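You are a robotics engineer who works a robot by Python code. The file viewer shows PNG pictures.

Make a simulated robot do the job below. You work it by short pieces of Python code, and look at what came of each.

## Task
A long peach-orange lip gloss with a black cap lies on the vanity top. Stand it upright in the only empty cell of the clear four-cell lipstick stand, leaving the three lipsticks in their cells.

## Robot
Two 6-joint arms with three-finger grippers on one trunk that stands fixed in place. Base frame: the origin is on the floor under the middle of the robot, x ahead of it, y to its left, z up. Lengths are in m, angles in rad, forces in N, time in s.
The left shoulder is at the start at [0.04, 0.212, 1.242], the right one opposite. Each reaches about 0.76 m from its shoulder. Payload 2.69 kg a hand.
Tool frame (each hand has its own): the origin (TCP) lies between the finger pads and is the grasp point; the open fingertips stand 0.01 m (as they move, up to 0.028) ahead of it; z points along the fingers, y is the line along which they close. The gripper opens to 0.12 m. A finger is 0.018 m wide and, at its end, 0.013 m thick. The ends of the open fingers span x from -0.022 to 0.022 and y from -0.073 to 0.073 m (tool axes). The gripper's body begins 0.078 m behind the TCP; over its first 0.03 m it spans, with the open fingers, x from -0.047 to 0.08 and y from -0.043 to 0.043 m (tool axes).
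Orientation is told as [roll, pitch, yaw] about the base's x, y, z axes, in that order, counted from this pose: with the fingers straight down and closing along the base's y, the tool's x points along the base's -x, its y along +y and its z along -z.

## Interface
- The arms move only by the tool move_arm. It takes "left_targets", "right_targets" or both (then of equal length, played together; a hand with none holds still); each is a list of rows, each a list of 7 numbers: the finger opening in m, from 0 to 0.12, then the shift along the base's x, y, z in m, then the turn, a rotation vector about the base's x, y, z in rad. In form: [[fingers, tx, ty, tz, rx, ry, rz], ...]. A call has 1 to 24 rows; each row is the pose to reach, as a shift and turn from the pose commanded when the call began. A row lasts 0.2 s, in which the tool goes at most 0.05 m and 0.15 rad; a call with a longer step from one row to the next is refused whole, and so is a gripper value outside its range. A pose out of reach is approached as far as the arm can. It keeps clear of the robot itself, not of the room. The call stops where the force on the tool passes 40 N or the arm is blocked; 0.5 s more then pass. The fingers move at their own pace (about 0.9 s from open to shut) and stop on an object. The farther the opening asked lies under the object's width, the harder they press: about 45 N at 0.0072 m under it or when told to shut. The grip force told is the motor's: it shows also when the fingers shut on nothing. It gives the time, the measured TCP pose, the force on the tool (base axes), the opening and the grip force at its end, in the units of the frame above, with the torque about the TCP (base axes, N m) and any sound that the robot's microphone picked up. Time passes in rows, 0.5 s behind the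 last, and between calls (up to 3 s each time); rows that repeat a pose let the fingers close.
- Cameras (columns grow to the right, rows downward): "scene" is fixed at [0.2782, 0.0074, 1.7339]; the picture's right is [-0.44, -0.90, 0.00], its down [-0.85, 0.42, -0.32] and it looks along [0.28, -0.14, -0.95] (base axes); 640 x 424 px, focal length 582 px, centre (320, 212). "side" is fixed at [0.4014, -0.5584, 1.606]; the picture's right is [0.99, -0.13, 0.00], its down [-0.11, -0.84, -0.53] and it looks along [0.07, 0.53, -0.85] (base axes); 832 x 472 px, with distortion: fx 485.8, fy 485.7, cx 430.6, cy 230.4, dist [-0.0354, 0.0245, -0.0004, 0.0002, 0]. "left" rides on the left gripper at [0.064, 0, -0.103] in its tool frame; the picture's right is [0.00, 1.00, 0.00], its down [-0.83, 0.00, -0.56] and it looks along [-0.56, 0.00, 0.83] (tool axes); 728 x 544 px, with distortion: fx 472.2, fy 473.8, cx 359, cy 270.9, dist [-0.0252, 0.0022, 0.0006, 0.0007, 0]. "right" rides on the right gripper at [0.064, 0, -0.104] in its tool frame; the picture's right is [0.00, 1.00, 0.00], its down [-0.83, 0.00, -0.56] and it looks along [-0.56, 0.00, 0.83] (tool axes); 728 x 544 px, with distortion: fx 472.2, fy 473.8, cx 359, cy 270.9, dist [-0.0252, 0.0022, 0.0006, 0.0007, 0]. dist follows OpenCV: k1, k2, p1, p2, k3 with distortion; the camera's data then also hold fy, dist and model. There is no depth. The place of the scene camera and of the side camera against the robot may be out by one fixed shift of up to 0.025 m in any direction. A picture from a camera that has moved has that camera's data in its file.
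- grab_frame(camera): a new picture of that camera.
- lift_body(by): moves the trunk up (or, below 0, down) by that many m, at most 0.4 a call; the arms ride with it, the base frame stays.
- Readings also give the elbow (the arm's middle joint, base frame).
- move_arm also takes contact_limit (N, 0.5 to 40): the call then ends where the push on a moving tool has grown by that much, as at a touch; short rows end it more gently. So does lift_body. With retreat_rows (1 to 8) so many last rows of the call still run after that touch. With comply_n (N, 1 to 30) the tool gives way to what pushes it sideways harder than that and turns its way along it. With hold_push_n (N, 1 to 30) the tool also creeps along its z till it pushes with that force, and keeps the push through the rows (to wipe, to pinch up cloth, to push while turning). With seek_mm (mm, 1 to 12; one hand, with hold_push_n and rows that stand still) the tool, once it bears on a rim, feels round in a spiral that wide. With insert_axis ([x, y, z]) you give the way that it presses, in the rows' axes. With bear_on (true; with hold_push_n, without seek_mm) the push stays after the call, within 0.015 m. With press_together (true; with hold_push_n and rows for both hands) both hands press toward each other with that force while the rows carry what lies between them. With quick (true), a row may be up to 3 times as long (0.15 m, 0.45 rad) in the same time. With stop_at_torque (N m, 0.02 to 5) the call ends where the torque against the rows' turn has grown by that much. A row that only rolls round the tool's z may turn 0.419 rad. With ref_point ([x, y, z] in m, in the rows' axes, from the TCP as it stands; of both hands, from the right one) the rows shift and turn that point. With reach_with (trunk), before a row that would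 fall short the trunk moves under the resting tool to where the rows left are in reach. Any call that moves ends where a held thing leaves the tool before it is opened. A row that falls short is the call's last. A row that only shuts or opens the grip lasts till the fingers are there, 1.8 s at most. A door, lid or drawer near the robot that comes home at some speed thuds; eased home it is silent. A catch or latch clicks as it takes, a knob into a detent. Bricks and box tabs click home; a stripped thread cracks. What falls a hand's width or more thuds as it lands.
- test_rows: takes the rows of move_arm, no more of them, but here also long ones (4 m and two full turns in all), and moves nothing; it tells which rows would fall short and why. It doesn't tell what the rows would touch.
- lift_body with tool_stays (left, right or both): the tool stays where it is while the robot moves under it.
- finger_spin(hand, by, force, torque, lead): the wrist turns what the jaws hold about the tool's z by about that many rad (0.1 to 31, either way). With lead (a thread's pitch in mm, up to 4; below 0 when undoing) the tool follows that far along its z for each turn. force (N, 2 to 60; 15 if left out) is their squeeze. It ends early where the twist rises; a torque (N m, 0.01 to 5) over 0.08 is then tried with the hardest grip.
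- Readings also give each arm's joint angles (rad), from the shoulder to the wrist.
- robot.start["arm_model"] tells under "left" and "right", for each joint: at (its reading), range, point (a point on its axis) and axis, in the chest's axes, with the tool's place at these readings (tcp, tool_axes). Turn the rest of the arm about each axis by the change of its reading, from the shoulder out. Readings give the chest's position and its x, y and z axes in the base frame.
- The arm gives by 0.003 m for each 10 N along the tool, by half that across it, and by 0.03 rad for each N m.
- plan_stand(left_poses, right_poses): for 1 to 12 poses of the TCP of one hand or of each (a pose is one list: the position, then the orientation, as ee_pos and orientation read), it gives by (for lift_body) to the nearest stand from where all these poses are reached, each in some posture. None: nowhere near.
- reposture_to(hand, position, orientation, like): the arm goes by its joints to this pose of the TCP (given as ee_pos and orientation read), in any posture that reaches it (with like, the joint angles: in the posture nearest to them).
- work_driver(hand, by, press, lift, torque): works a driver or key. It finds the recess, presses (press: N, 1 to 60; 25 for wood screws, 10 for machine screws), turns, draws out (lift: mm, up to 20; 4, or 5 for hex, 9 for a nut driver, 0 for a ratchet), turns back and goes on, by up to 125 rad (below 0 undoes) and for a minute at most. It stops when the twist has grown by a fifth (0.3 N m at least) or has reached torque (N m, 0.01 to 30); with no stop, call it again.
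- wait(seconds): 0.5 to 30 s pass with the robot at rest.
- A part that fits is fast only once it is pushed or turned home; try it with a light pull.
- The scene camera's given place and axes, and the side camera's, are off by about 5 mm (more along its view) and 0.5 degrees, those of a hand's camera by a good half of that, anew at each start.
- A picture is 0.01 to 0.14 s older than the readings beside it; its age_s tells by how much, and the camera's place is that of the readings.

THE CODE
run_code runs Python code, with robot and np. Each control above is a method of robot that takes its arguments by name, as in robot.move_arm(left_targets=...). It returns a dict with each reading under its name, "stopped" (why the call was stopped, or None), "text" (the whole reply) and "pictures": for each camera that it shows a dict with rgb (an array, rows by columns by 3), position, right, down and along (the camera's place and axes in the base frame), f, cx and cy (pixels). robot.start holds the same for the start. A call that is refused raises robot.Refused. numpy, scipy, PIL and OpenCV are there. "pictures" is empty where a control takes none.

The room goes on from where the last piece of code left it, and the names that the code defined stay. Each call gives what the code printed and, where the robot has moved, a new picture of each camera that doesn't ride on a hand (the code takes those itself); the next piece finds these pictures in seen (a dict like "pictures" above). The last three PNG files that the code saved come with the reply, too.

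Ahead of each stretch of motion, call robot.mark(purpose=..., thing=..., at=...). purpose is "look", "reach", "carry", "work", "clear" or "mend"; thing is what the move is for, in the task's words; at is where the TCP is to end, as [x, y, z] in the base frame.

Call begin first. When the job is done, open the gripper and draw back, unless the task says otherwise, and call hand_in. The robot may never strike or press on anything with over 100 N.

Request:
begin()

```text
The code runs in /workdir/runs/start0.
clock: 0.0
left_ee_pos: [0.5527, 0.2126, 1.0204]
left_orientation: [0.002, -0.001, 0.0]
left_ft_force: [-0.5, -0.1, 0.6]
left_torque: [0.01, 0.01, -0.02]
left_gripper_width: 0.1198
left_grip_force: 0.1
left_joint angles: [1.21, 0.0, 0.0, 0.801, 0.0, -2.011, 0.0]
left_elbow: [0.3231, 0.2106, 1.1628]
right_ee_pos: [0.2964, -0.3418, 1.0206]
right_orientation: [0.0, 0.0, -0.001]
right_ft_force: [0.1, 0.0, 0.5]
right_torque: [0.05, 0.0, 0.04]
right_gripper_width: 0.1199
right_grip_force: 0.1
right_joint angles: [-0.429, 2.262, 0.0, 2.234, 1.85, -0.817, 0.709]
right_elbow: [0.145, -0.4349, 1.3979]
trunk travel left (down, up): [-0.369, 0.129]
chest position: [0.0011, -0.0005, 1.242]
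chest axes: [[1.0, -0.0002, -0.0002], [0.0002, 1.0, 0.0001], [0.0002, -0.0001, 1.0]]
at 0 s; pictures: scene, side
```

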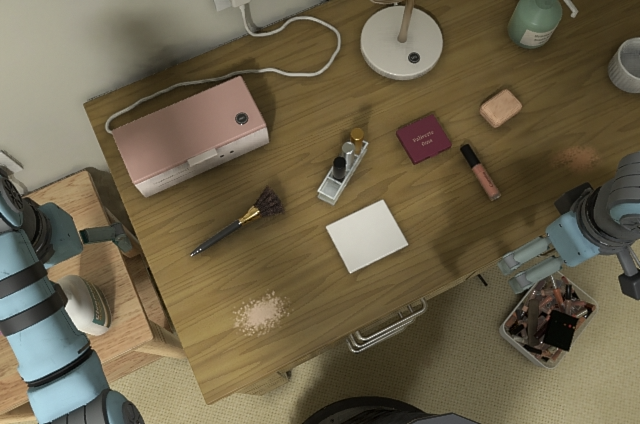

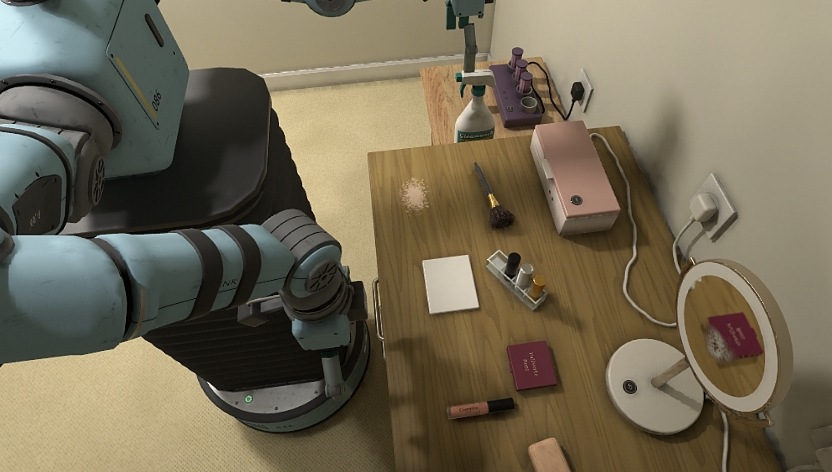

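```python
import cv2, json
from PIL import Image
print(robot.start.keys())
print(robot.start['arm_model'])
P=robot.start['pictures']
for k,v in P.items():
    print(k,{a:(b if a!='rgb' else b.shape) for a,b in v.items()})
def crop(pic,box,s,name):
    im=Image.fromarray(pic['rgb']).crop(box)
    im=im.resize((im.width*s,im.height*s),Image.BICUBIC); im.save(name)
crop(P['scene'],(300,100,530,230),5,'a.png')
crop(P['side'],(420,230,600,440),5,'b.png')
r=robot.grab_frame(camera='right')
print(r.keys())
pr=r['pictures']['right']
Image.fromarray(pr['rgb']).save('c.png')
print({a:(b if a!='rgb' else b.shape) for a,b in pr.items()})
```

```text
dict_keys(['stopped', 'text', 'clock', 'left_ee_pos', 'left_orientation', 'left_ft_force', 'left_torque', 'left_gripper_width', 'left_grip_force', 'left_joint angles', 'left_elbow', 'right_ee_pos', 'right_orientation', 'right_ft_force', 'right_torque', 'right_gripper_width', 'right_grip_force', 'right_joint angles', 'right_elbow', 'trunk travel left (down, up)', 'chest position', 'chest axes', 'pictures', 'arm_model'])
{'left': {'at': [1.20969, 0.0, 0.0, 0.80023, 0.0, -2.0101, 0.0], 'range': [[-1.15192, 2.96706], [-0.40143, 2.56563], [0.0, 0.0], [0.03491, 2.51327], [-2.86234, 2.86234], [-2.00713, 2.00713], [-3.00197, 3.00197]], 'point': [[0.0397, 0.1475, 0.0001], [0.0397, 0.2122, 0.0001], [0.122, 0.2122, -0.031], [0.3238, 0.2122, -0.0775], [0.4048, 0.2122, -0.0701], [0.5518, 0.2122, -0.001], [0.5518, 0.2122, -0.056]], 'axis': [[0.0, -1.0, 0.0001], [0.3531, 0.0001, 0.9356], [0.0, 0.0, 0.0], [0.0, -1.0, 0.0001], [-0.905, 0.0, -0.4254], [0.0, -1.0, 0.0001], [-0.0001, 0.0001, 1.0]], 'slides': [False, False, False, False, False, False, False], 'tcp': [0.5518, 0.2122, -0.2214], 'tool_axes': [[-1.0, -0.0001, -0.0001], [-0.0001, 1.0, -0.0001],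 [0.0001, -0.0001, -1.0]]}, 'right': {'at': [-0.42953, 2.26142, 0.0, 2.23455, 1.84935, -0.81629, 0.7086], 'range': [[-1.15192, 2.96706], [-0.40143, 2.56563], [0.0, 0.0], [0.03491, 2.51327], [-2.86234, 2.86234], [-2.00713, 2.00713], [-3.00197, 3.00197]], 'point': [[0.0397, -0.1473, 0.0001], [0.0397, -0.2119, 0.0001], [0.0631, -0.2797, 0.0511], [0.1427, -0.4379, 0.1584], [0.2062, -0.4184, 0.1116], [0.296, -0.3413, 0.0004], [0.296, -0.3413, -0.0546]], 'axis': [[0.0, -1.0, 0.0001], [-0.9093, 0.0, 0.4162], [0.0, 0.0, 0.0], [0.3208, 0.637, 0.7009], [0.5529, 0.4749, -0.6847], [0.6511, -0.759, -0.0006], [-0.0001, 0.0007, -1.0]], 'slides': [False, False, False, False, False, False, False], 'tcp': [0.296, -0.3411, -0.22], 'tool_axes': [[-1.0, -0.0005, 0.0001], [-0.0005, 1.0, 0.0007], [-0.0001, 0.0007, -1.0]]}}
scene {'position': array([0.2782, 0.0074, 1.7339]), 'right': array([-0.4422, -0.8969,  0.    ]), 'down': array([-0.8512,  0.4197, -0.3153]), 'along': array([ 0.2828, -0.1394, -0.949 ]), 'f': 582.5, 'cx': 320.0, 'cy': 212.0, 'age_s': 0.051, 'rgb': (424, 640, 3)}
right {'position': array([ 0.2329, -0.343 ,  1.1239]), 'right': array([-0.0061,  1.    ,  0.0013]), 'down': array([0.8319, 0.0043, 0.5549]), 'along': array([ 0.5549,  0.0045, -0.8319]), 'f': 472.2, 'cx': 359.0, 'cy': 270.9, 'fy': 473.8, 'dist': array([-0.0252,  0.0022,  0.0006,  0.0007,  0.    ]), 'model': 'radial', 'age_s': 0.023, 'rgb': (544, 728, 3)}
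left {'position': array([0.4878, 0.2135, 1.1233]), 'right': array([ 6.1e-03,  1.0e+00, -2.0e-04]), 'down': array([ 0.8323, -0.005 ,  0.5543]), 'along': array([ 0.5543, -0.0035, -0.8323]), 'f': 472.2, 'cx': 359.0, 'cy': 270.9, 'fy': 473.8, 'dist': array([-0.0252,  0.0022,  0.0006,  0.0007,  0.    ]), 'model': 'radial', 'age_s': 0.024, 'rgb': (544, 728, 3)}
side {'position': array([ 0.4014, -0.5584,  1.606 ]), 'right': array([ 0.991 , -0.1341,  0.    ]), 'down': array([-0.1136, -0.839 , -0.5321]), 'along': array([ 0.0714,  0.5273, -0.8467]), 'f': 485.8, 'cx': 430.6, 'cy': 230.4, 'fy': 485.7, 'dist': array([-0.0354,  0.0245, -0.0004,  0.0002,  0.    ]), 'model': 'radial', 'age_s': 0.048, 'rgb': (472, 832, 3)}
dict_keys(['stopped', 'text', 'taken', 'pictures'])
{'position': array([ 0.2329, -0.343 ,  1.1239]), 'right': array([-0.0061,  1.    ,  0.0013]), 'down': array([0.8319, 0.0043, 0.5549]), 'along': array([ 0.5549,  0.0045, -0.8319]), 'f': 472.2, 'cx': 359.0, 'cy': 270.9, 'fy': 473.8, 'dist': array([-0.0252,  0.0022,  0.0006,  0.0007,  0.    ]), 'model': 'radial', 'age_s': 0.023, 'rgb': (544, 728, 3)}
at 0 s; pictures: a.png, b.png, c.png
```

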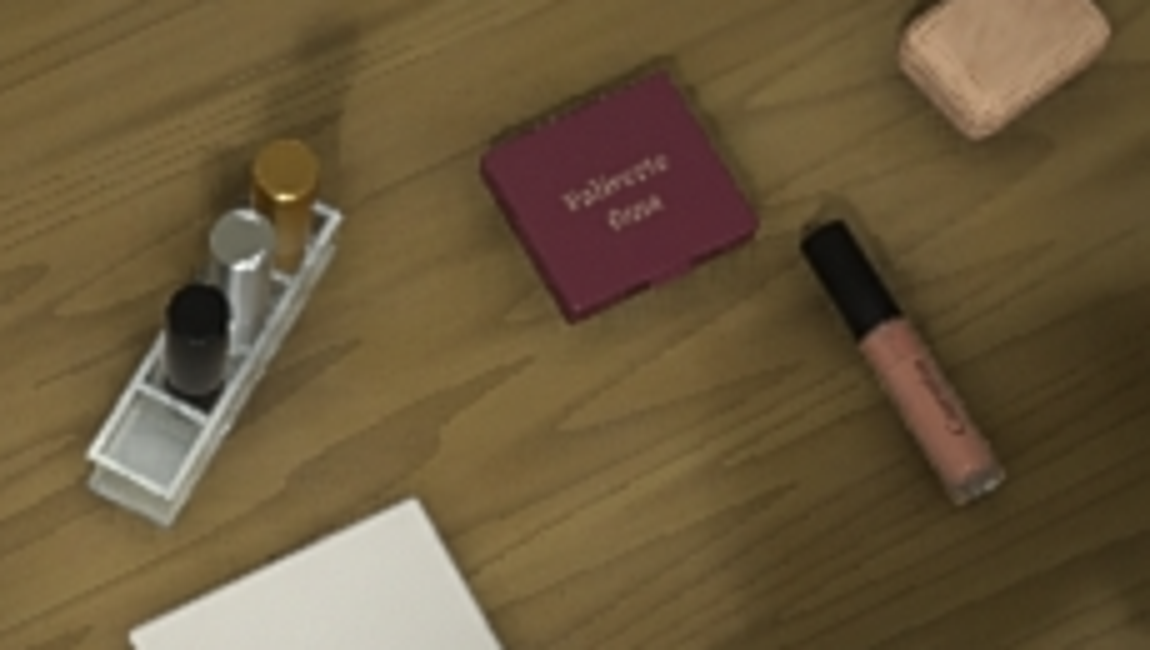

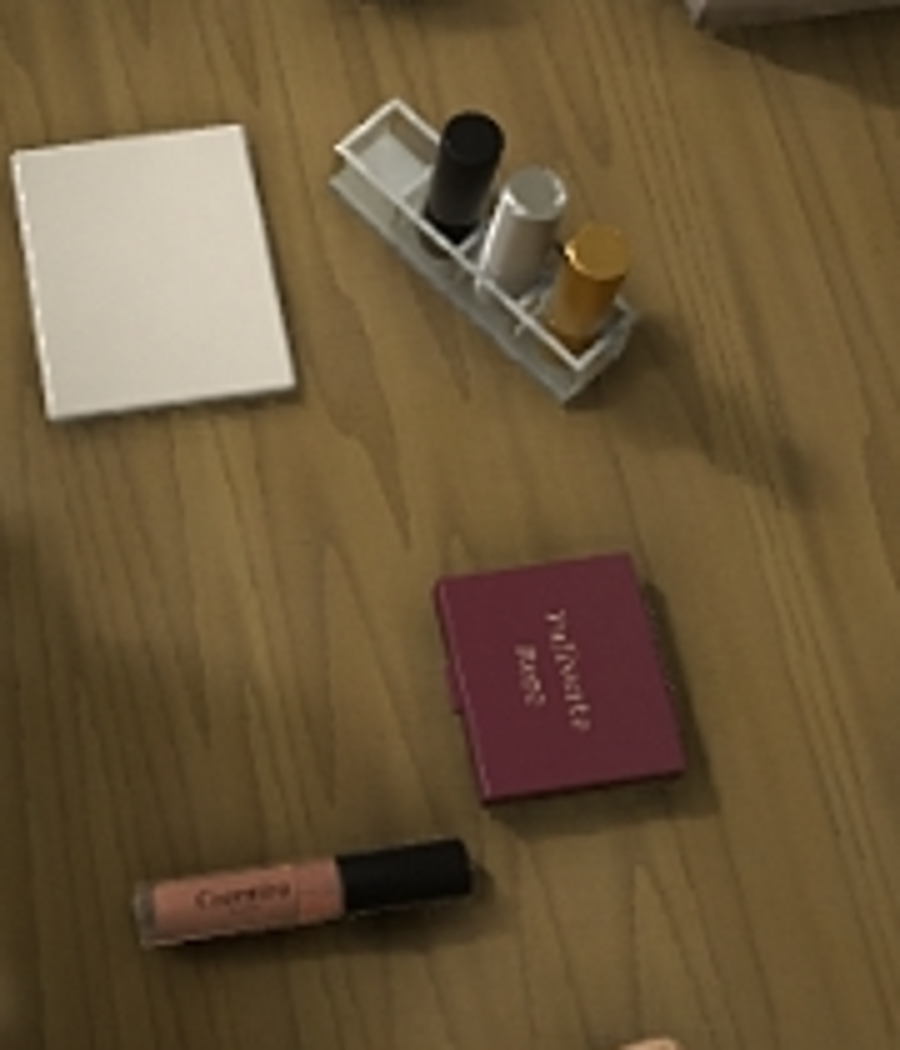

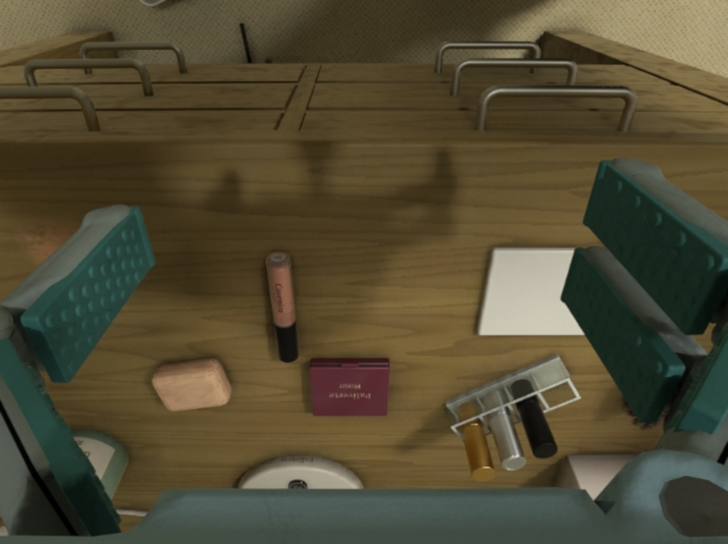

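```python
def ray(pic,u,v):
    K=np.array([[pic['f'],0,pic['cx']],[0,pic.get('fy',pic['f']),pic['cy']],[0,0,1]])
    d=np.array(pic.get('dist',np.zeros(5)),float)
    x,y=cv2.undistortPoints(np.array([[[u,v]]],float),K,d)[0,0]
    w=x*np.array(pic['right'])+y*np.array(pic['down'])+np.array(pic['along'])
    return np.array(pic['position'],float),w/np.linalg.norm(w)
def proj(pic,p):
    p=np.atleast_2d(p)-pic['position']
    R=np.array([pic['right'],pic['down'],pic['along']])
    q=p@R.T
    K=np.array([[pic['f'],0,pic['cx']],[0,pic.get('fy',pic['f']),pic['cy']],[0,0,1]])
    d=np.array(pic.get('dist',np.zeros(5)),float)
    return cv2.projectPoints(q.reshape(-1,1,3),np.zeros(3),np.zeros(3),K,d)[0].reshape(-1,2)
def tri(obs):
    A=np.zeros((3,3));b=np.zeros(3);rs=[ray(*o) for o in obs]
    for o,w in rs:
        M=np.eye(3)-np.outer(w,w);A+=M;b+=M@o
    p=np.linalg.solve(A,b)
    return p,[round(float(np.linalg.norm(np.cross(p-o,w))),4) for o,w in rs]
def onz(pic,u,v,z):
    o,w=ray(pic,u,v);return o+w*(z-o[2])/w[2]
from PIL import ImageDraw
def cropg(pic,box,s,name,step=10,pts=None,gain=1.0):
    a=np.clip(pic['rgb'].astype(float)*gain,0,255).astype(np.uint8)
    im=Image.fromarray(a).crop(box)
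    im=im.resize((im.width*s,im.height*s),Image.BICUBIC)
    d=ImageDraw.Draw(im)
    for u in range((box[0]//step+1)*step,box[2],step):
        x=(u-box[0]+.5)*s; d.line([(x,0),(x,8)],fill='yellow'); d.text((x+2,8),str(u),fill='yellow')
    for v in range((box[1]//step+1)*step,box[3],step):
        y=(v-box[1]+.5)*s; d.line([(0,y),(8,y)],fill='yellow'); d.text((10,y-4),str(v),fill='yellow')
    if pts is not None:
        for u,v in pts:
            x=(u-box[0]+.5)*s;y=(v-box[1]+.5)*s
            d.ellipse([x-2,y-2,x+2,y+2],fill='red')
    im.save(name)
def avg(cam,n=6):
    ps=[robot.grab_frame(camera=cam)['pictures'][cam] for _ in range(n)]
    p=dict(ps[-1]); p['rgb']=np.mean([q['rgb'].astype(float) for q in ps],0).round().astype(np.uint8); return p
S0=avg('scene');D0=avg('side');R0=avg('right')
cropg(R0,(435,340,595,490),7,'a.png')
cropg(S0,(305,118,385,213),11,'b.png')
cropg(D0,(475,240,560,320),12,'c.png')
```

```text
at 0 s; pictures: a.png, b.png, c.png
```

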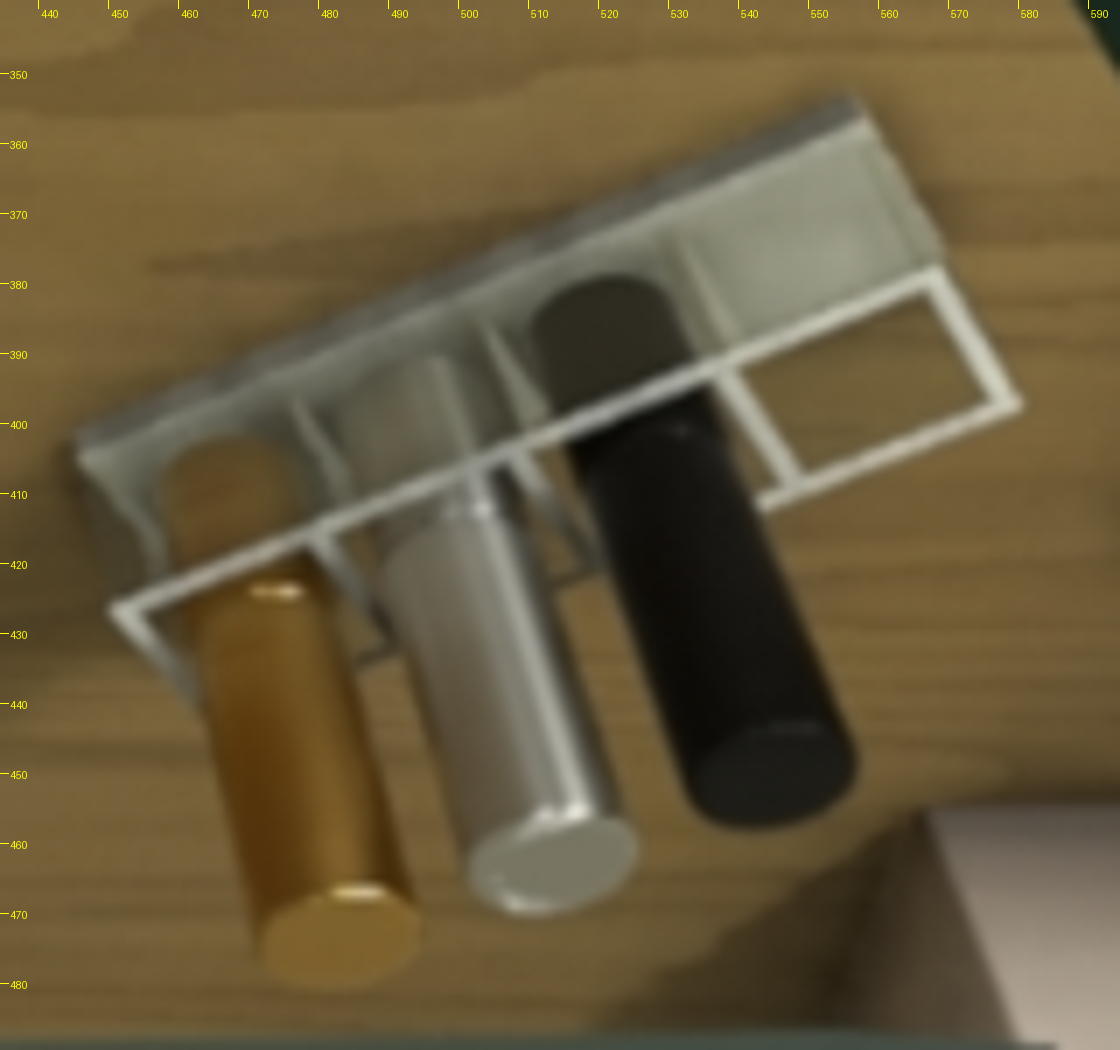

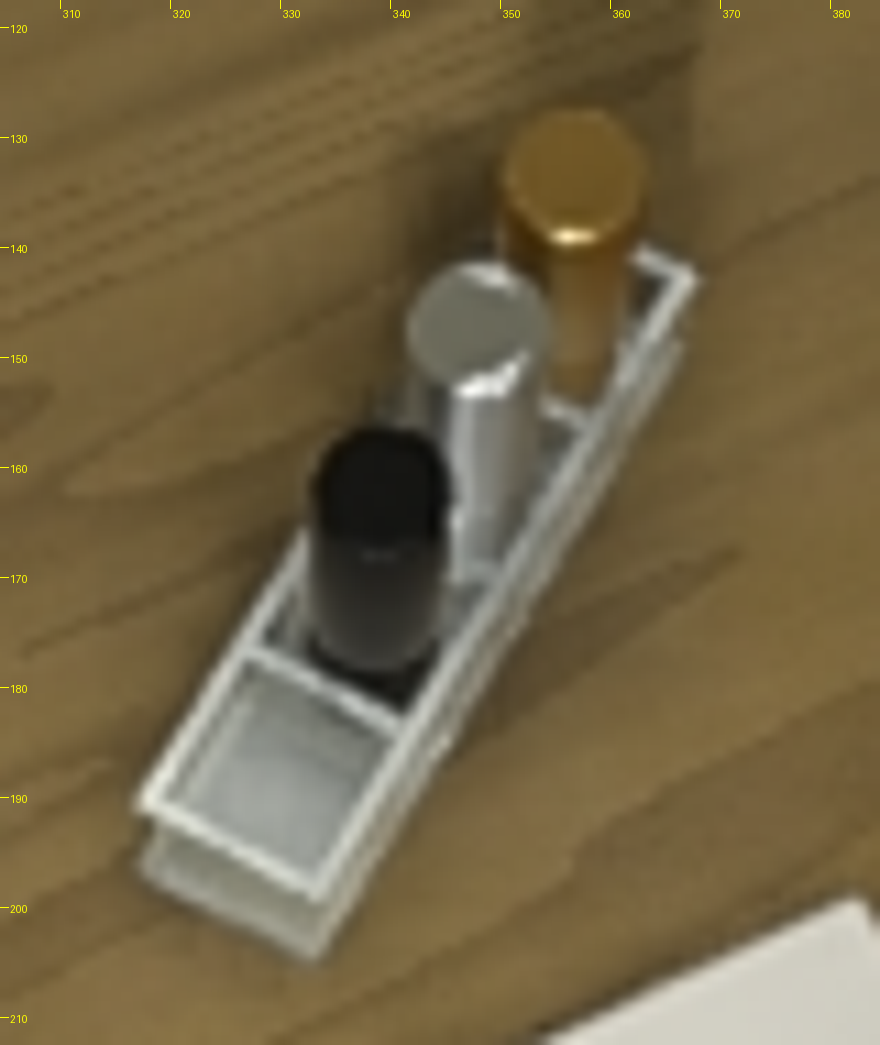

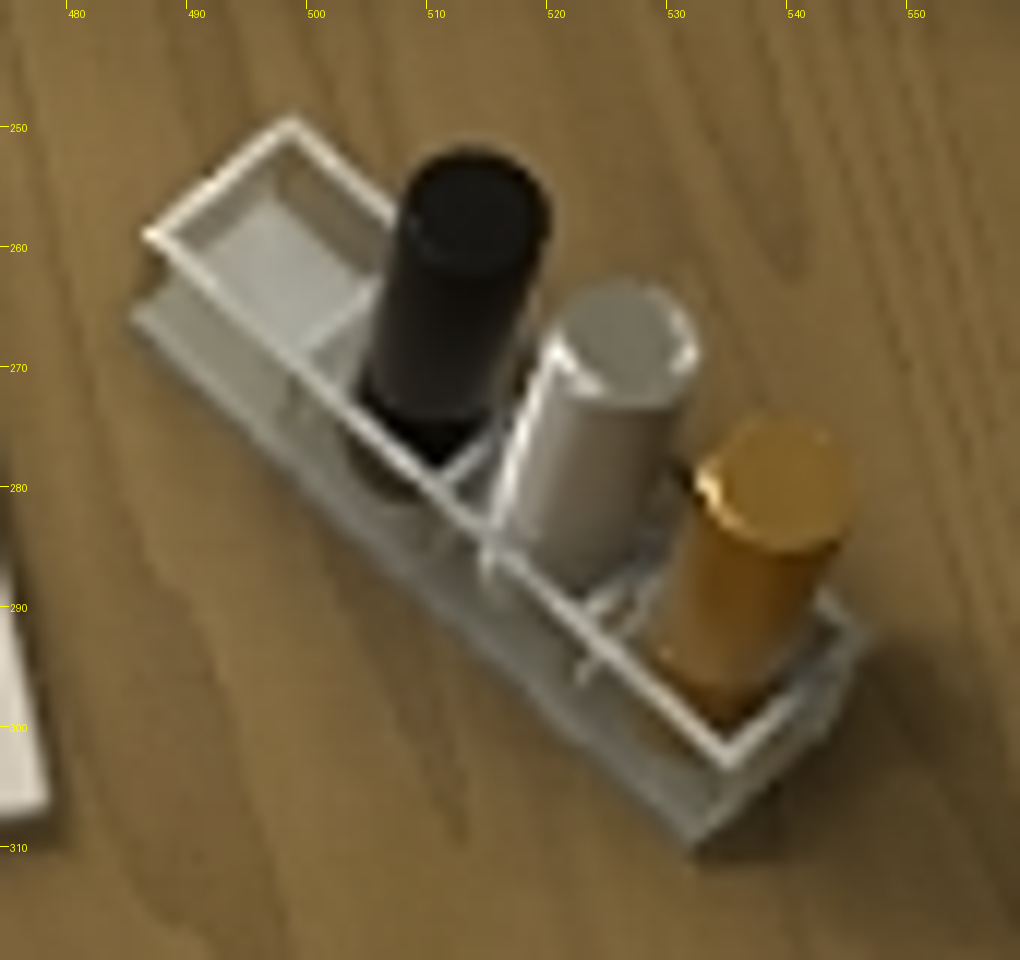

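```python
def uv(box,s,x,y): return (box[0]+x/s-.5, box[1]+y/s-.5)
bR=(435,340);bS=(305,118);bD=(475,240)
# rim centre-line corners: A near-end front, B near-end back, C far-end front
F={
'A':[uv(bR,7,933,276),uv(bS,11,318,891),uv(bD,12,156,235)],
'B':[uv(bR,7,1010,402),uv(bS,11,148,802),uv(bD,12,292,127)],
'C':[uv(bR,7,120,613),uv(bS,11,688,277),uv(bD,12,727,757)],
'gold':[uv(bR,7,339,940),uv(bS,11,574,173),uv(bD,12,778,485)],
'silver':[uv(bR,7,552,864),uv(bS,11,478,327),uv(bD,12,622,345)],
'black':[uv(bR,7,772,777),uv(bS,11,381,490),uv(bD,12,474,208)],
'Abot':[uv(bR,7,853,92),uv(bS,11,316,964),uv(bD,12,129,318)],
}
for k,(r_,s_,d_) in F.items():
    print(k,'SD',*[np.round(x,4) for x in tri([(S0,*s_),(D0,*d_)])],'RS',*[np.round(x,4) for x in tri([(S0,*s_),(R0,*r_)])],'RD',*[np.round(x,4) for x in tri([(R0,*r_),(D0,*d_)])])
cropg(R0,(245,240,405,430),6,'a.png')
cropg(S0,(390,105,520,210),9,'b.png')
cropg(D0,(438,332,568,432),9,'c.png')
```

```text
A SD [ 0.5583 -0.1542  0.8369] [0.0015 0.0015] RS [ 0.5566 -0.153   0.8226] [0.0057 0.0057] RD [ 0.5656 -0.1404  0.8089] [0.0012 0.0012]
B SD [ 0.5826 -0.1379  0.8356] [0.0016 0.0016] RS [ 0.5808 -0.1362  0.8225] [0.0057 0.0057] RD [ 0.5907 -0.1235  0.8087] [0.0007 0.0007]
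C SD [ 0.6219 -0.2495  0.8391] [0.0015 0.0015] RS [ 0.6243 -0.251   0.8212] [0.0042 0.0042] RD [ 0.6298 -0.243   0.815 ] [0.0033 0.0033]
gold SD [ 0.6261 -0.2293  0.8847] [0.0011 0.0011] RS [ 0.6281 -0.2297  0.8699] [0.0042 0.0042] RD [ 0.6332 -0.2223  0.8645] [0.0023 0.0023]
silver SD [ 0.61   -0.2053  0.8851] [0.0009 0.0009] RS [ 0.6115 -0.2052  0.8705] [0.0046 0.0046] RD [ 0.6168 -0.197   0.8641] [0.002 0.002]
black SD [ 0.5939 -0.1812  0.8848] [0.0014 0.0014] RS [ 0.5944 -0.1807  0.8702] [0.0048 0.0048] RD [ 0.6015 -0.1709  0.8619] [0.0019 0.0019]
Abot SD [ 0.5567 -0.1535  0.8093] [0.0018 0.0018] RS [ 0.5554 -0.1528  0.7901] [0.0063 0.0063] RD [ 0.5655 -0.1377  0.7736] [0.0025 0.0025]
at 0 s; pictures: a.png, b.png, c.png
```

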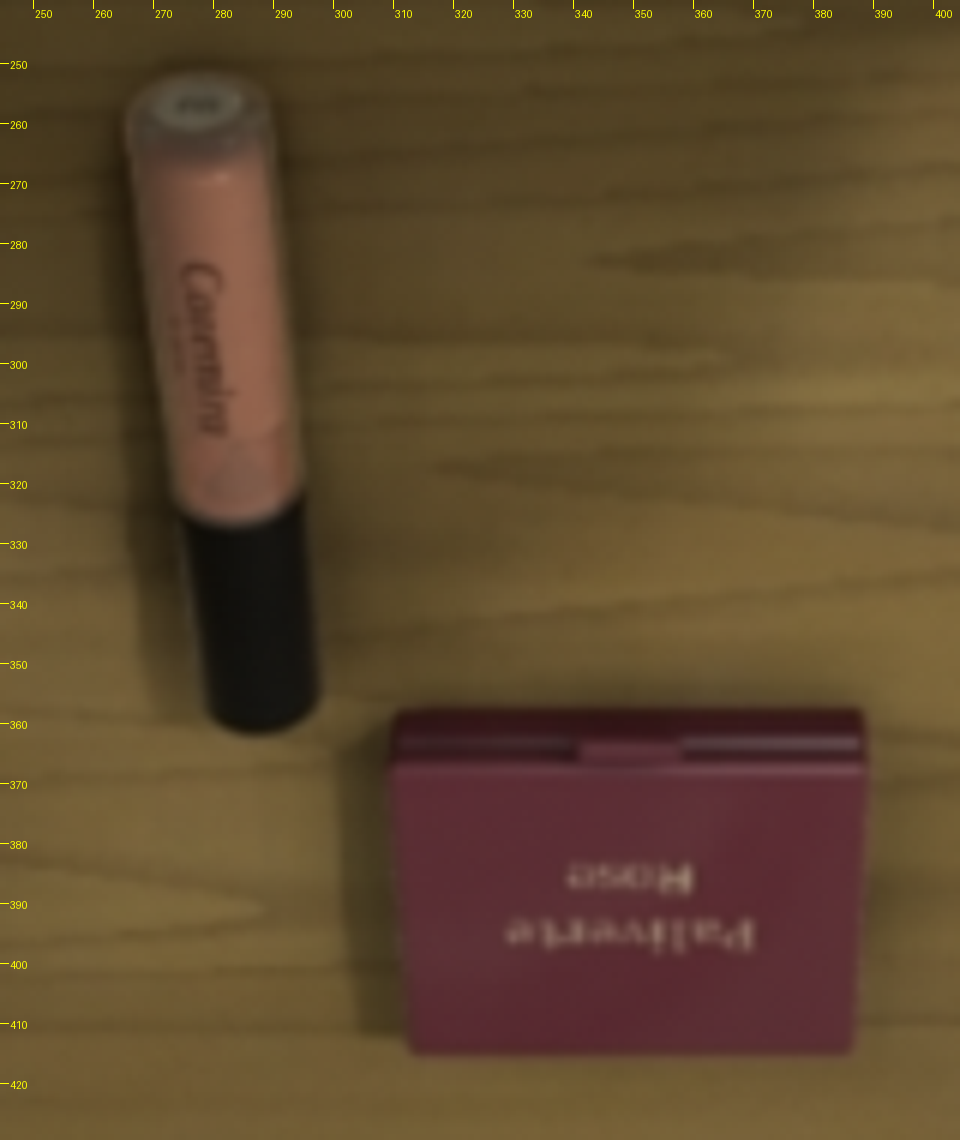

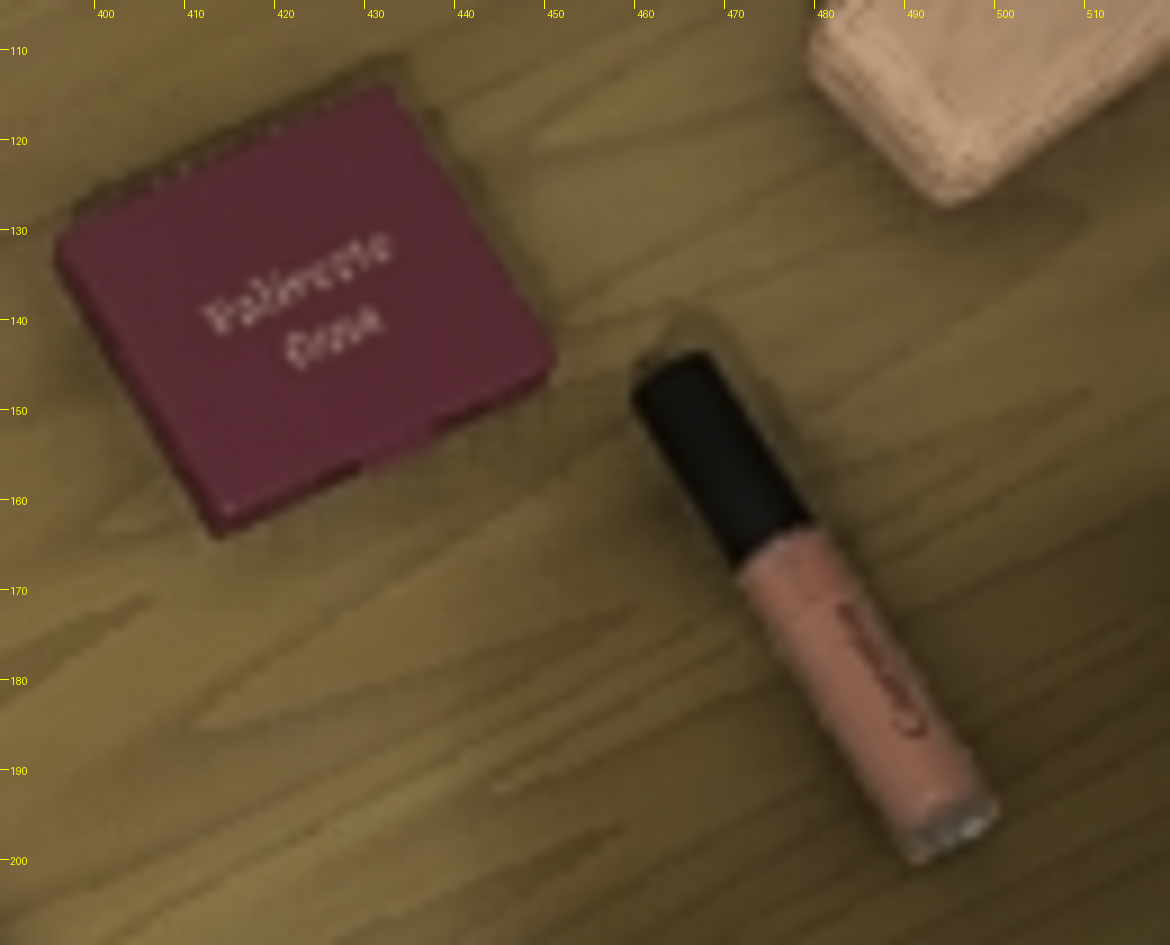

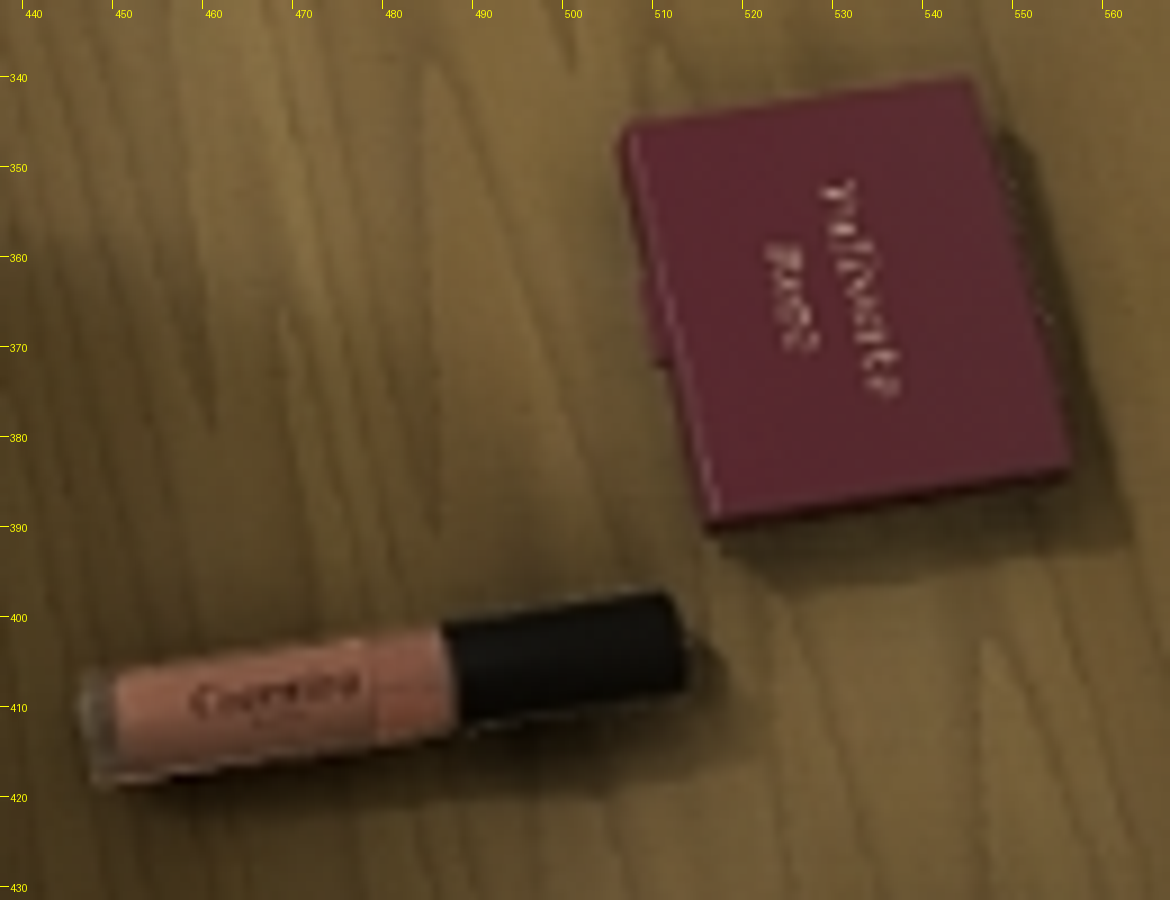

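```python
L0=avg('left')
cropg(L0,(0,0,728,544),2,'a.png',step=50)
cropg(S0,(0,0,640,424),2,'b.png',step=50)
cropg(R0,(0,0,728,544),2,'c.png',step=50)
```

```text
at 0 s; pictures: a.png, b.png, c.png
```

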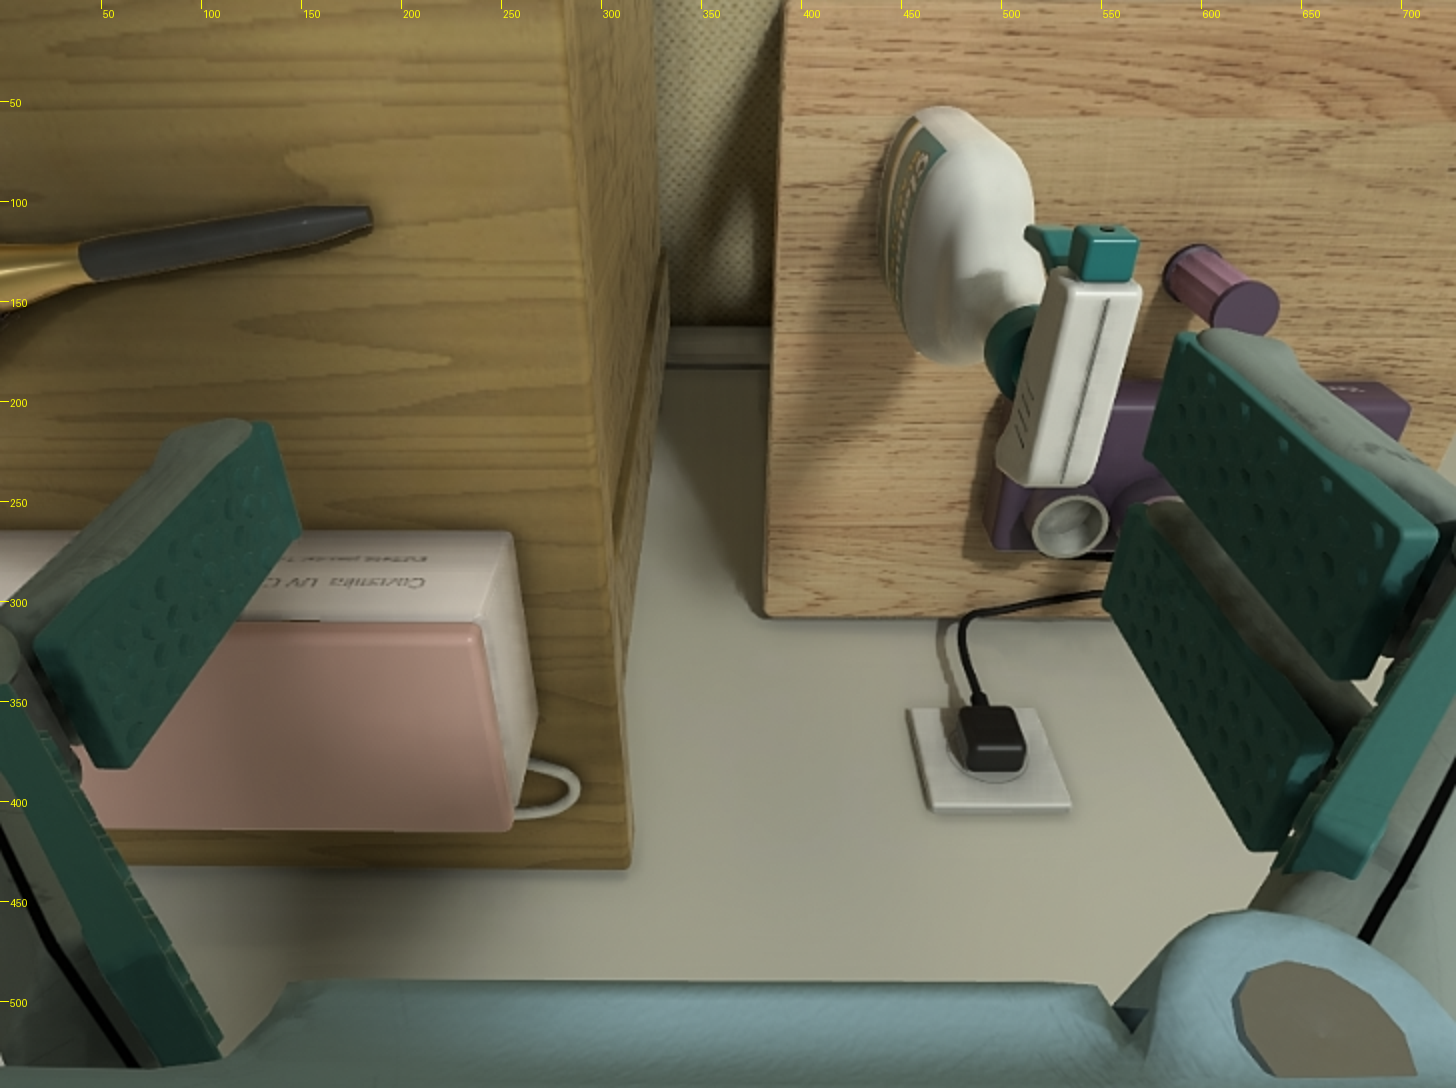

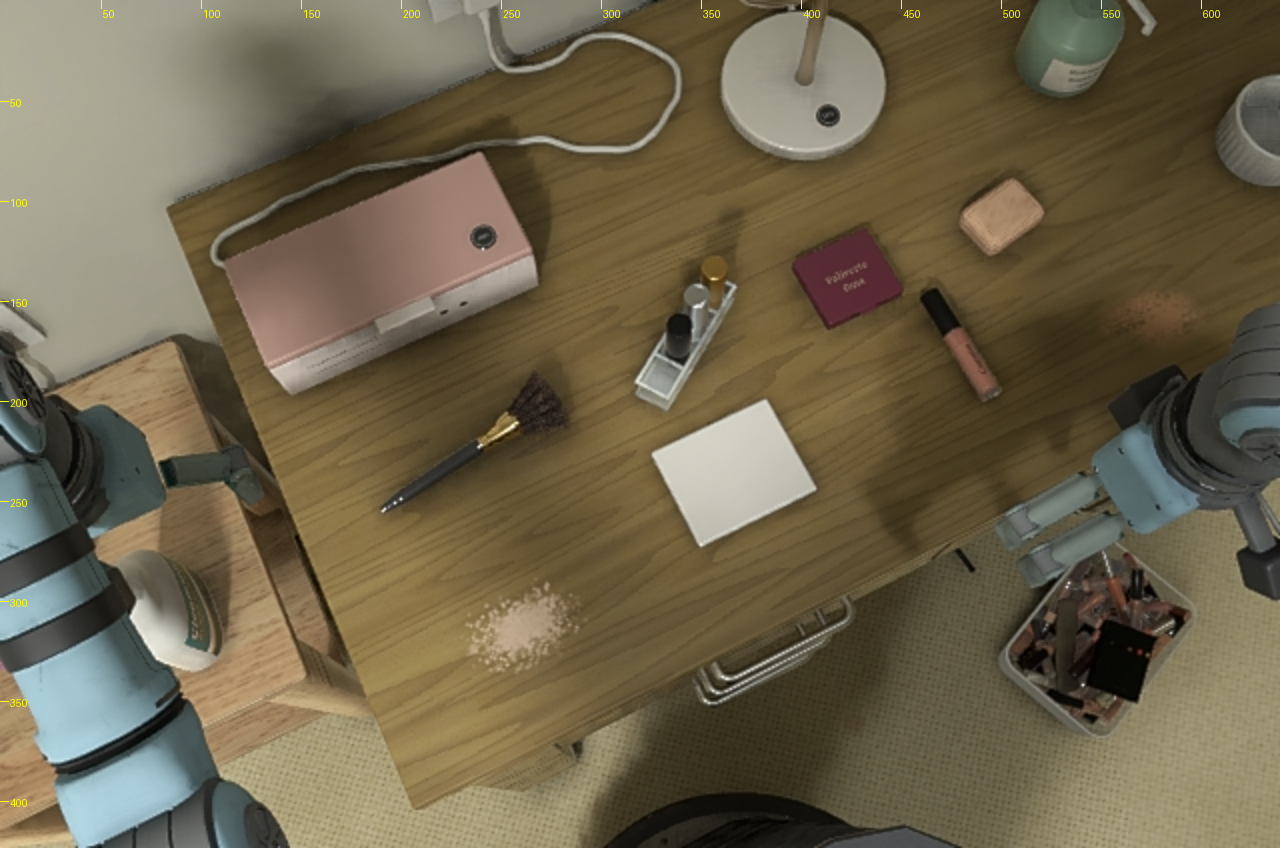

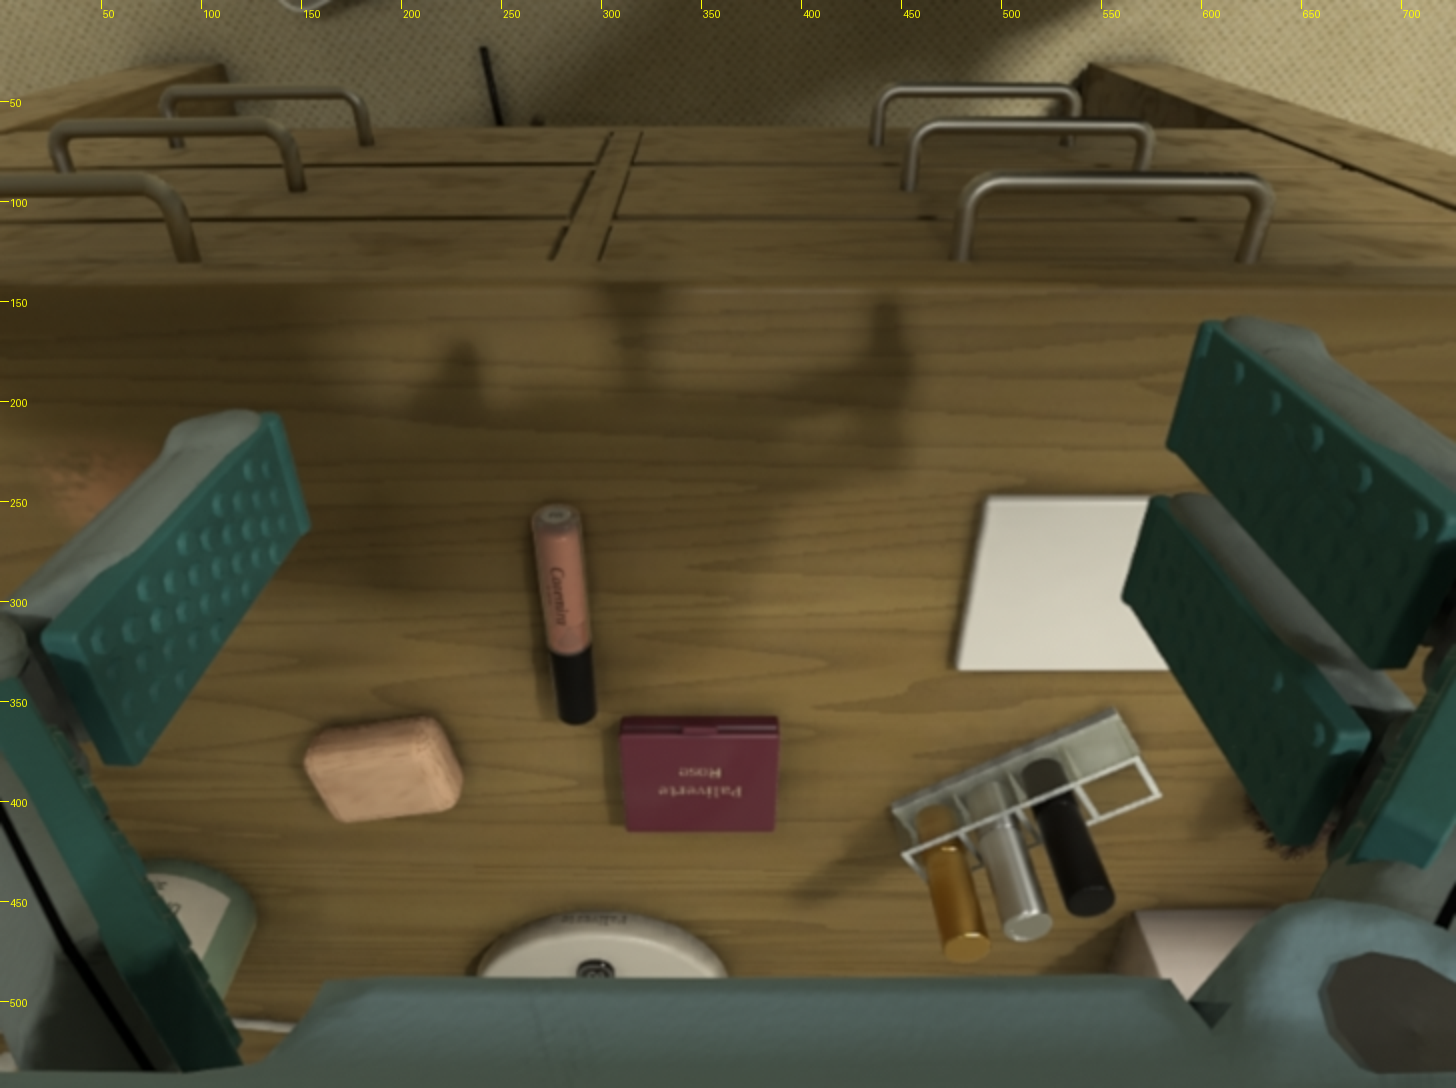

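```python
from scipy.optimize import least_squares
from scipy.spatial.transform import Rotation as Rot
O={k:{'R0':v[0],'S':v[1],'D':v[2]} for k,v in F.items()}
bR2=(245,240);bS2=(390,105);bD2=(438,332);z0=(0,0)
O['gbot']={'R0':uv(bR2,6,198,107),'S':uv(bS2,9,955,838),'D':uv(bD2,9,87,730)}
O['gtop']={'R0':uv(bR2,6,263,693),'S':uv(bS2,9,667,372),'D':uv(bD2,9,678,640)}
O['c1']={'R0':uv(bR2,6,866,768),'S':uv(bS2,9,226,519),'D':uv(bD2,9,630,124)} # front left
O['c2']={'R0':uv(bR2,6,390,768),'S':uv(bS2,9,558,353),'D':uv(bD2,9,714,521)}
O['c3']={'R0':uv(bR2,6,409,1055),'S':uv(bS2,9,386,80),'D':uv(bD2,9,1073,464)}
O['c4']={'R0':uv(bR2,6,854,1055),'S':uv(bS2,9,54,238),'D':uv(bD2,9,970,75)}
O['w1']={'R0':uv(z0,2,987,497),'S':uv(z0,2,816,488),'D':(429.7,313.2)}
O['w2']={'R0':uv(z0,2,957,670),'S':uv(z0,2,766,400),'D':(478.7,306.5)}
O['btn']={'R0':uv(z0,2,595,971),'S':uv(z0,2,828,115),'D':(629,386.3)}
O['brush']={'L0':uv(z0,2,372,216),'S':uv(z0,2,382,511),'D':(475.5,163.5)}
O['ferr']={'L0':uv(z0,2,84,262),'S':uv(z0,2,479,444),'D':(491,195)}
O['tcorner']={'L0':uv(z0,2,630,868),'S':uv(z0,2,167,208),'D':(621,126)}
O['lid1']={'L0':uv(z0,2,480,626),'S':uv(z0,2,271,367),'D':(535,125)}
O['lid2']={'L0':uv(z0,2,512,829),'S':uv(z0,2,224,262),'D':(583,121)}
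CAM={'S':(S0,'S'),'D':(D0,'D'),'R0':(R0,'R'),'L0':(L0,'L')}
def adj(pic,t,r,shift=np.zeros(3)):
    M=np.array([pic['right'],pic['down'],pic['along']]).T
    q=dict(pic); q['position']=pic['position']+M@t+shift
    M2=M@Rot.from_rotvec(r).as_matrix()
    q['right'],q['down'],q['along']=M2.T; return q
def BA(O,CAM,verbose=True):
    names=list(O); ids=['S','D','R','L']
    X0=np.array([tri([(CAM[c][0],*u) for c,u in O[n].items()])[0] for n in names])
    def cams(x):
        return {c:adj(p,x[6*ids.index(g):][:3],x[6*ids.index(g)+3:][:3],x[24:27] if g in 'SD' else np.zeros(3)) for c,(p,g) in CAM.items()}
    def res(x):
        C=cams(x);X=x[27:].reshape(-1,3);r=[]
        for n,p in zip(names,X):
            for c,u in O[n].items(): r+=list((proj(C[c],p)[0]-u)/0.6)
        for i,g in enumerate(ids):
            k=1 if g in 'SD' else .55
            r+=list(x[6*i:6*i+3]/(k*np.array([.003,.003,.006])))+list(x[6*i+3:6*i+6]/(k*.006))
        r+=list(x[24:27]/.013)
        return np.array(r)
    s=least_squares(res,np.r_[np.zeros(27),X0.ravel()],loss='soft_l1',f_scale=2,x_scale=.001)
    cov=np.linalg.inv(s.jac.T@s.jac);sd=np.sqrt(np.diag(cov))
    X=dict(zip(names,s.x[27:].reshape(-1,3)));C=cams(s.x)
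    if verbose:
        print(np.round(s.x[:24].reshape(4,6),4),s.x[24:27].round(4))
        for i,n in enumerate(names): print(n,X[n].round(4),sd[27+3*i:30+3*i].round(4),{c:np.round(proj(C[c],X[n])[0]-u,1).tolist() for c,u in O[n].items()})
    return X,C,s.x[:27]
X,C,par=BA(O,CAM)
```

```text
[[ 0.      0.0007 -0.     -0.0005 -0.0013  0.0015]
 [-0.      0.0002 -0.0015 -0.0044 -0.0024  0.0028]
 [ 0.0001  0.0001 -0.0002 -0.0008 -0.0002  0.0008]
 [-0.0001  0.0001  0.0006  0.0001  0.0015 -0.001 ]] [-0.0145 -0.001   0.0005]
A [ 0.5437 -0.1551  0.83  ] [0.0022 0.0018 0.0029] {'R0': [-0.1, -0.0], 'S': [0.0, -0.0], 'D': [-0.0, -0.3]}
B [ 0.568  -0.1385  0.8293] [0.0023 0.0018 0.003 ] {'R0': [-0.3, -0.0], 'S': [-0.0, 0.0], 'D': [-0.2, -0.5]}
C [ 0.6081 -0.2514  0.8312] [0.0024 0.0019 0.003 ] {'R0': [0.0, -0.0], 'S': [0.0, -0.0], 'D': [-0.0, 0.0]}
gold [ 0.6122 -0.2308  0.8779] [0.0024 0.0018 0.0028] {'R0': [-0.1, -0.0], 'S': [0.1, 0.1], 'D': [0.2, -0.2]}
silver [ 0.5961 -0.2068  0.8781] [0.0023 0.0018 0.0028] {'R0': [0.0, -0.0], 'S': [0.2, 0.2], 'D': [0.3, -0.1]}
black [ 0.5801 -0.1826  0.8772] [0.0023 0.0018 0.0028] {'R0': [0.2, -0.0], 'S': [0.1, 0.0], 'D': [0.1, 0.2]}
Abot [ 0.5426 -0.1544  0.7982] [0.0022 0.0018 0.0031] {'R0': [0.1, 0.3], 'S': [-0.2, 0.4], 'D': [-0.1, 0.7]}
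gbot [ 0.4313 -0.4057  0.808 ] [0.0022 0.0021 0.0034] {'R0': [-0.0, -0.2], 'S': [0.1, -0.6], 'D': [-0.0, -0.3]}
gtop [ 0.5371 -0.4055  0.8075] [0.0024 0.0022 0.0033] {'R0': [-0.0, 0.1], 'S': [-0.2, 0.1], 'D': [-0.1, 0.2]}
c1 [ 0.5477 -0.3132  0.8122] [0.0024 0.0019 0.0031] {'R0': [0.0, -0.1], 'S': [-0.1, -0.6], 'D': [-0.4, 0.1]}
c2 [ 0.5479 -0.3865  0.8124] [0.0024 0.0021 0.0032] {'R0': [-0.3, 0.0], 'S': [-0.1, 0.4], 'D': [0.2, -0.3]}
c3 [ 0.6137 -0.3865  0.813 ] [0.0026 0.0022 0.0032] {'R0': [0.1, 0.0], 'S': [0.2, 0.1], 'D': [0.1, 0.1]}
c4 [ 0.6138 -0.3125  0.8124] [0.0025 0.002  0.0032] {'R0': [0.1, -0.2], 'S': [0.2, -0.5], 'D': [-0.1, -0.2]}
w1 [ 0.4268 -0.2341  0.8007] [0.002  0.0018 0.0032] {'R0': [0.0, 0.3], 'S': [-0.1, 0.6], 'D': [0.0, 0.4]}
w2 [ 0.5143 -0.234   0.8042] [0.0022 0.0018 0.0031] {'R0': [0.1, -0.2], 'S': [0.1, -0.7], 'D': [-0.2, -0.0]}
btn [ 0.7256 -0.4094  0.8186] [0.003  0.0024 0.0033] {'R0': [0.1, 0.2], 'S': [-0.1, 0.5], 'D': [0.1, 0.3]}
brush [0.5718 0.0954 0.7964] [0.0022 0.0017 0.0034] {'L0': [0.1, -0.4], 'S': [-0.1, -0.8], 'D': [0.4, -0.2]}
ferr [ 5.825e-01 -5.000e-04  8.100e-01] [0.0022 0.0017 0.0031] {'L0': [0.1, 0.3], 'S': [0.7, 0.2], 'D': [-0.6, -0.2]}
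tcorner [0.9225 0.163  0.7912] [0.0042 0.0022 0.0038] {'L0': [0.2, 0.1], 'S': [0.3, -0.5], 'D': [-0.5, 0.1]}
lid1 [0.6993 0.1269 0.8589] [0.0028 0.0018 0.0033] {'L0': [-0.3, 0.3], 'S': [-1.2, 1.1], 'D': [0.1, 1.2]}
lid2 [0.8032 0.126  0.8627] [0.0032 0.0019 0.0032] {'L0': [-0.1, -0.3], 'S': [0.1, -0.0], 'D': [0.4, -0.6]}
at 0 s; pictures: none, as the robot has not moved
```

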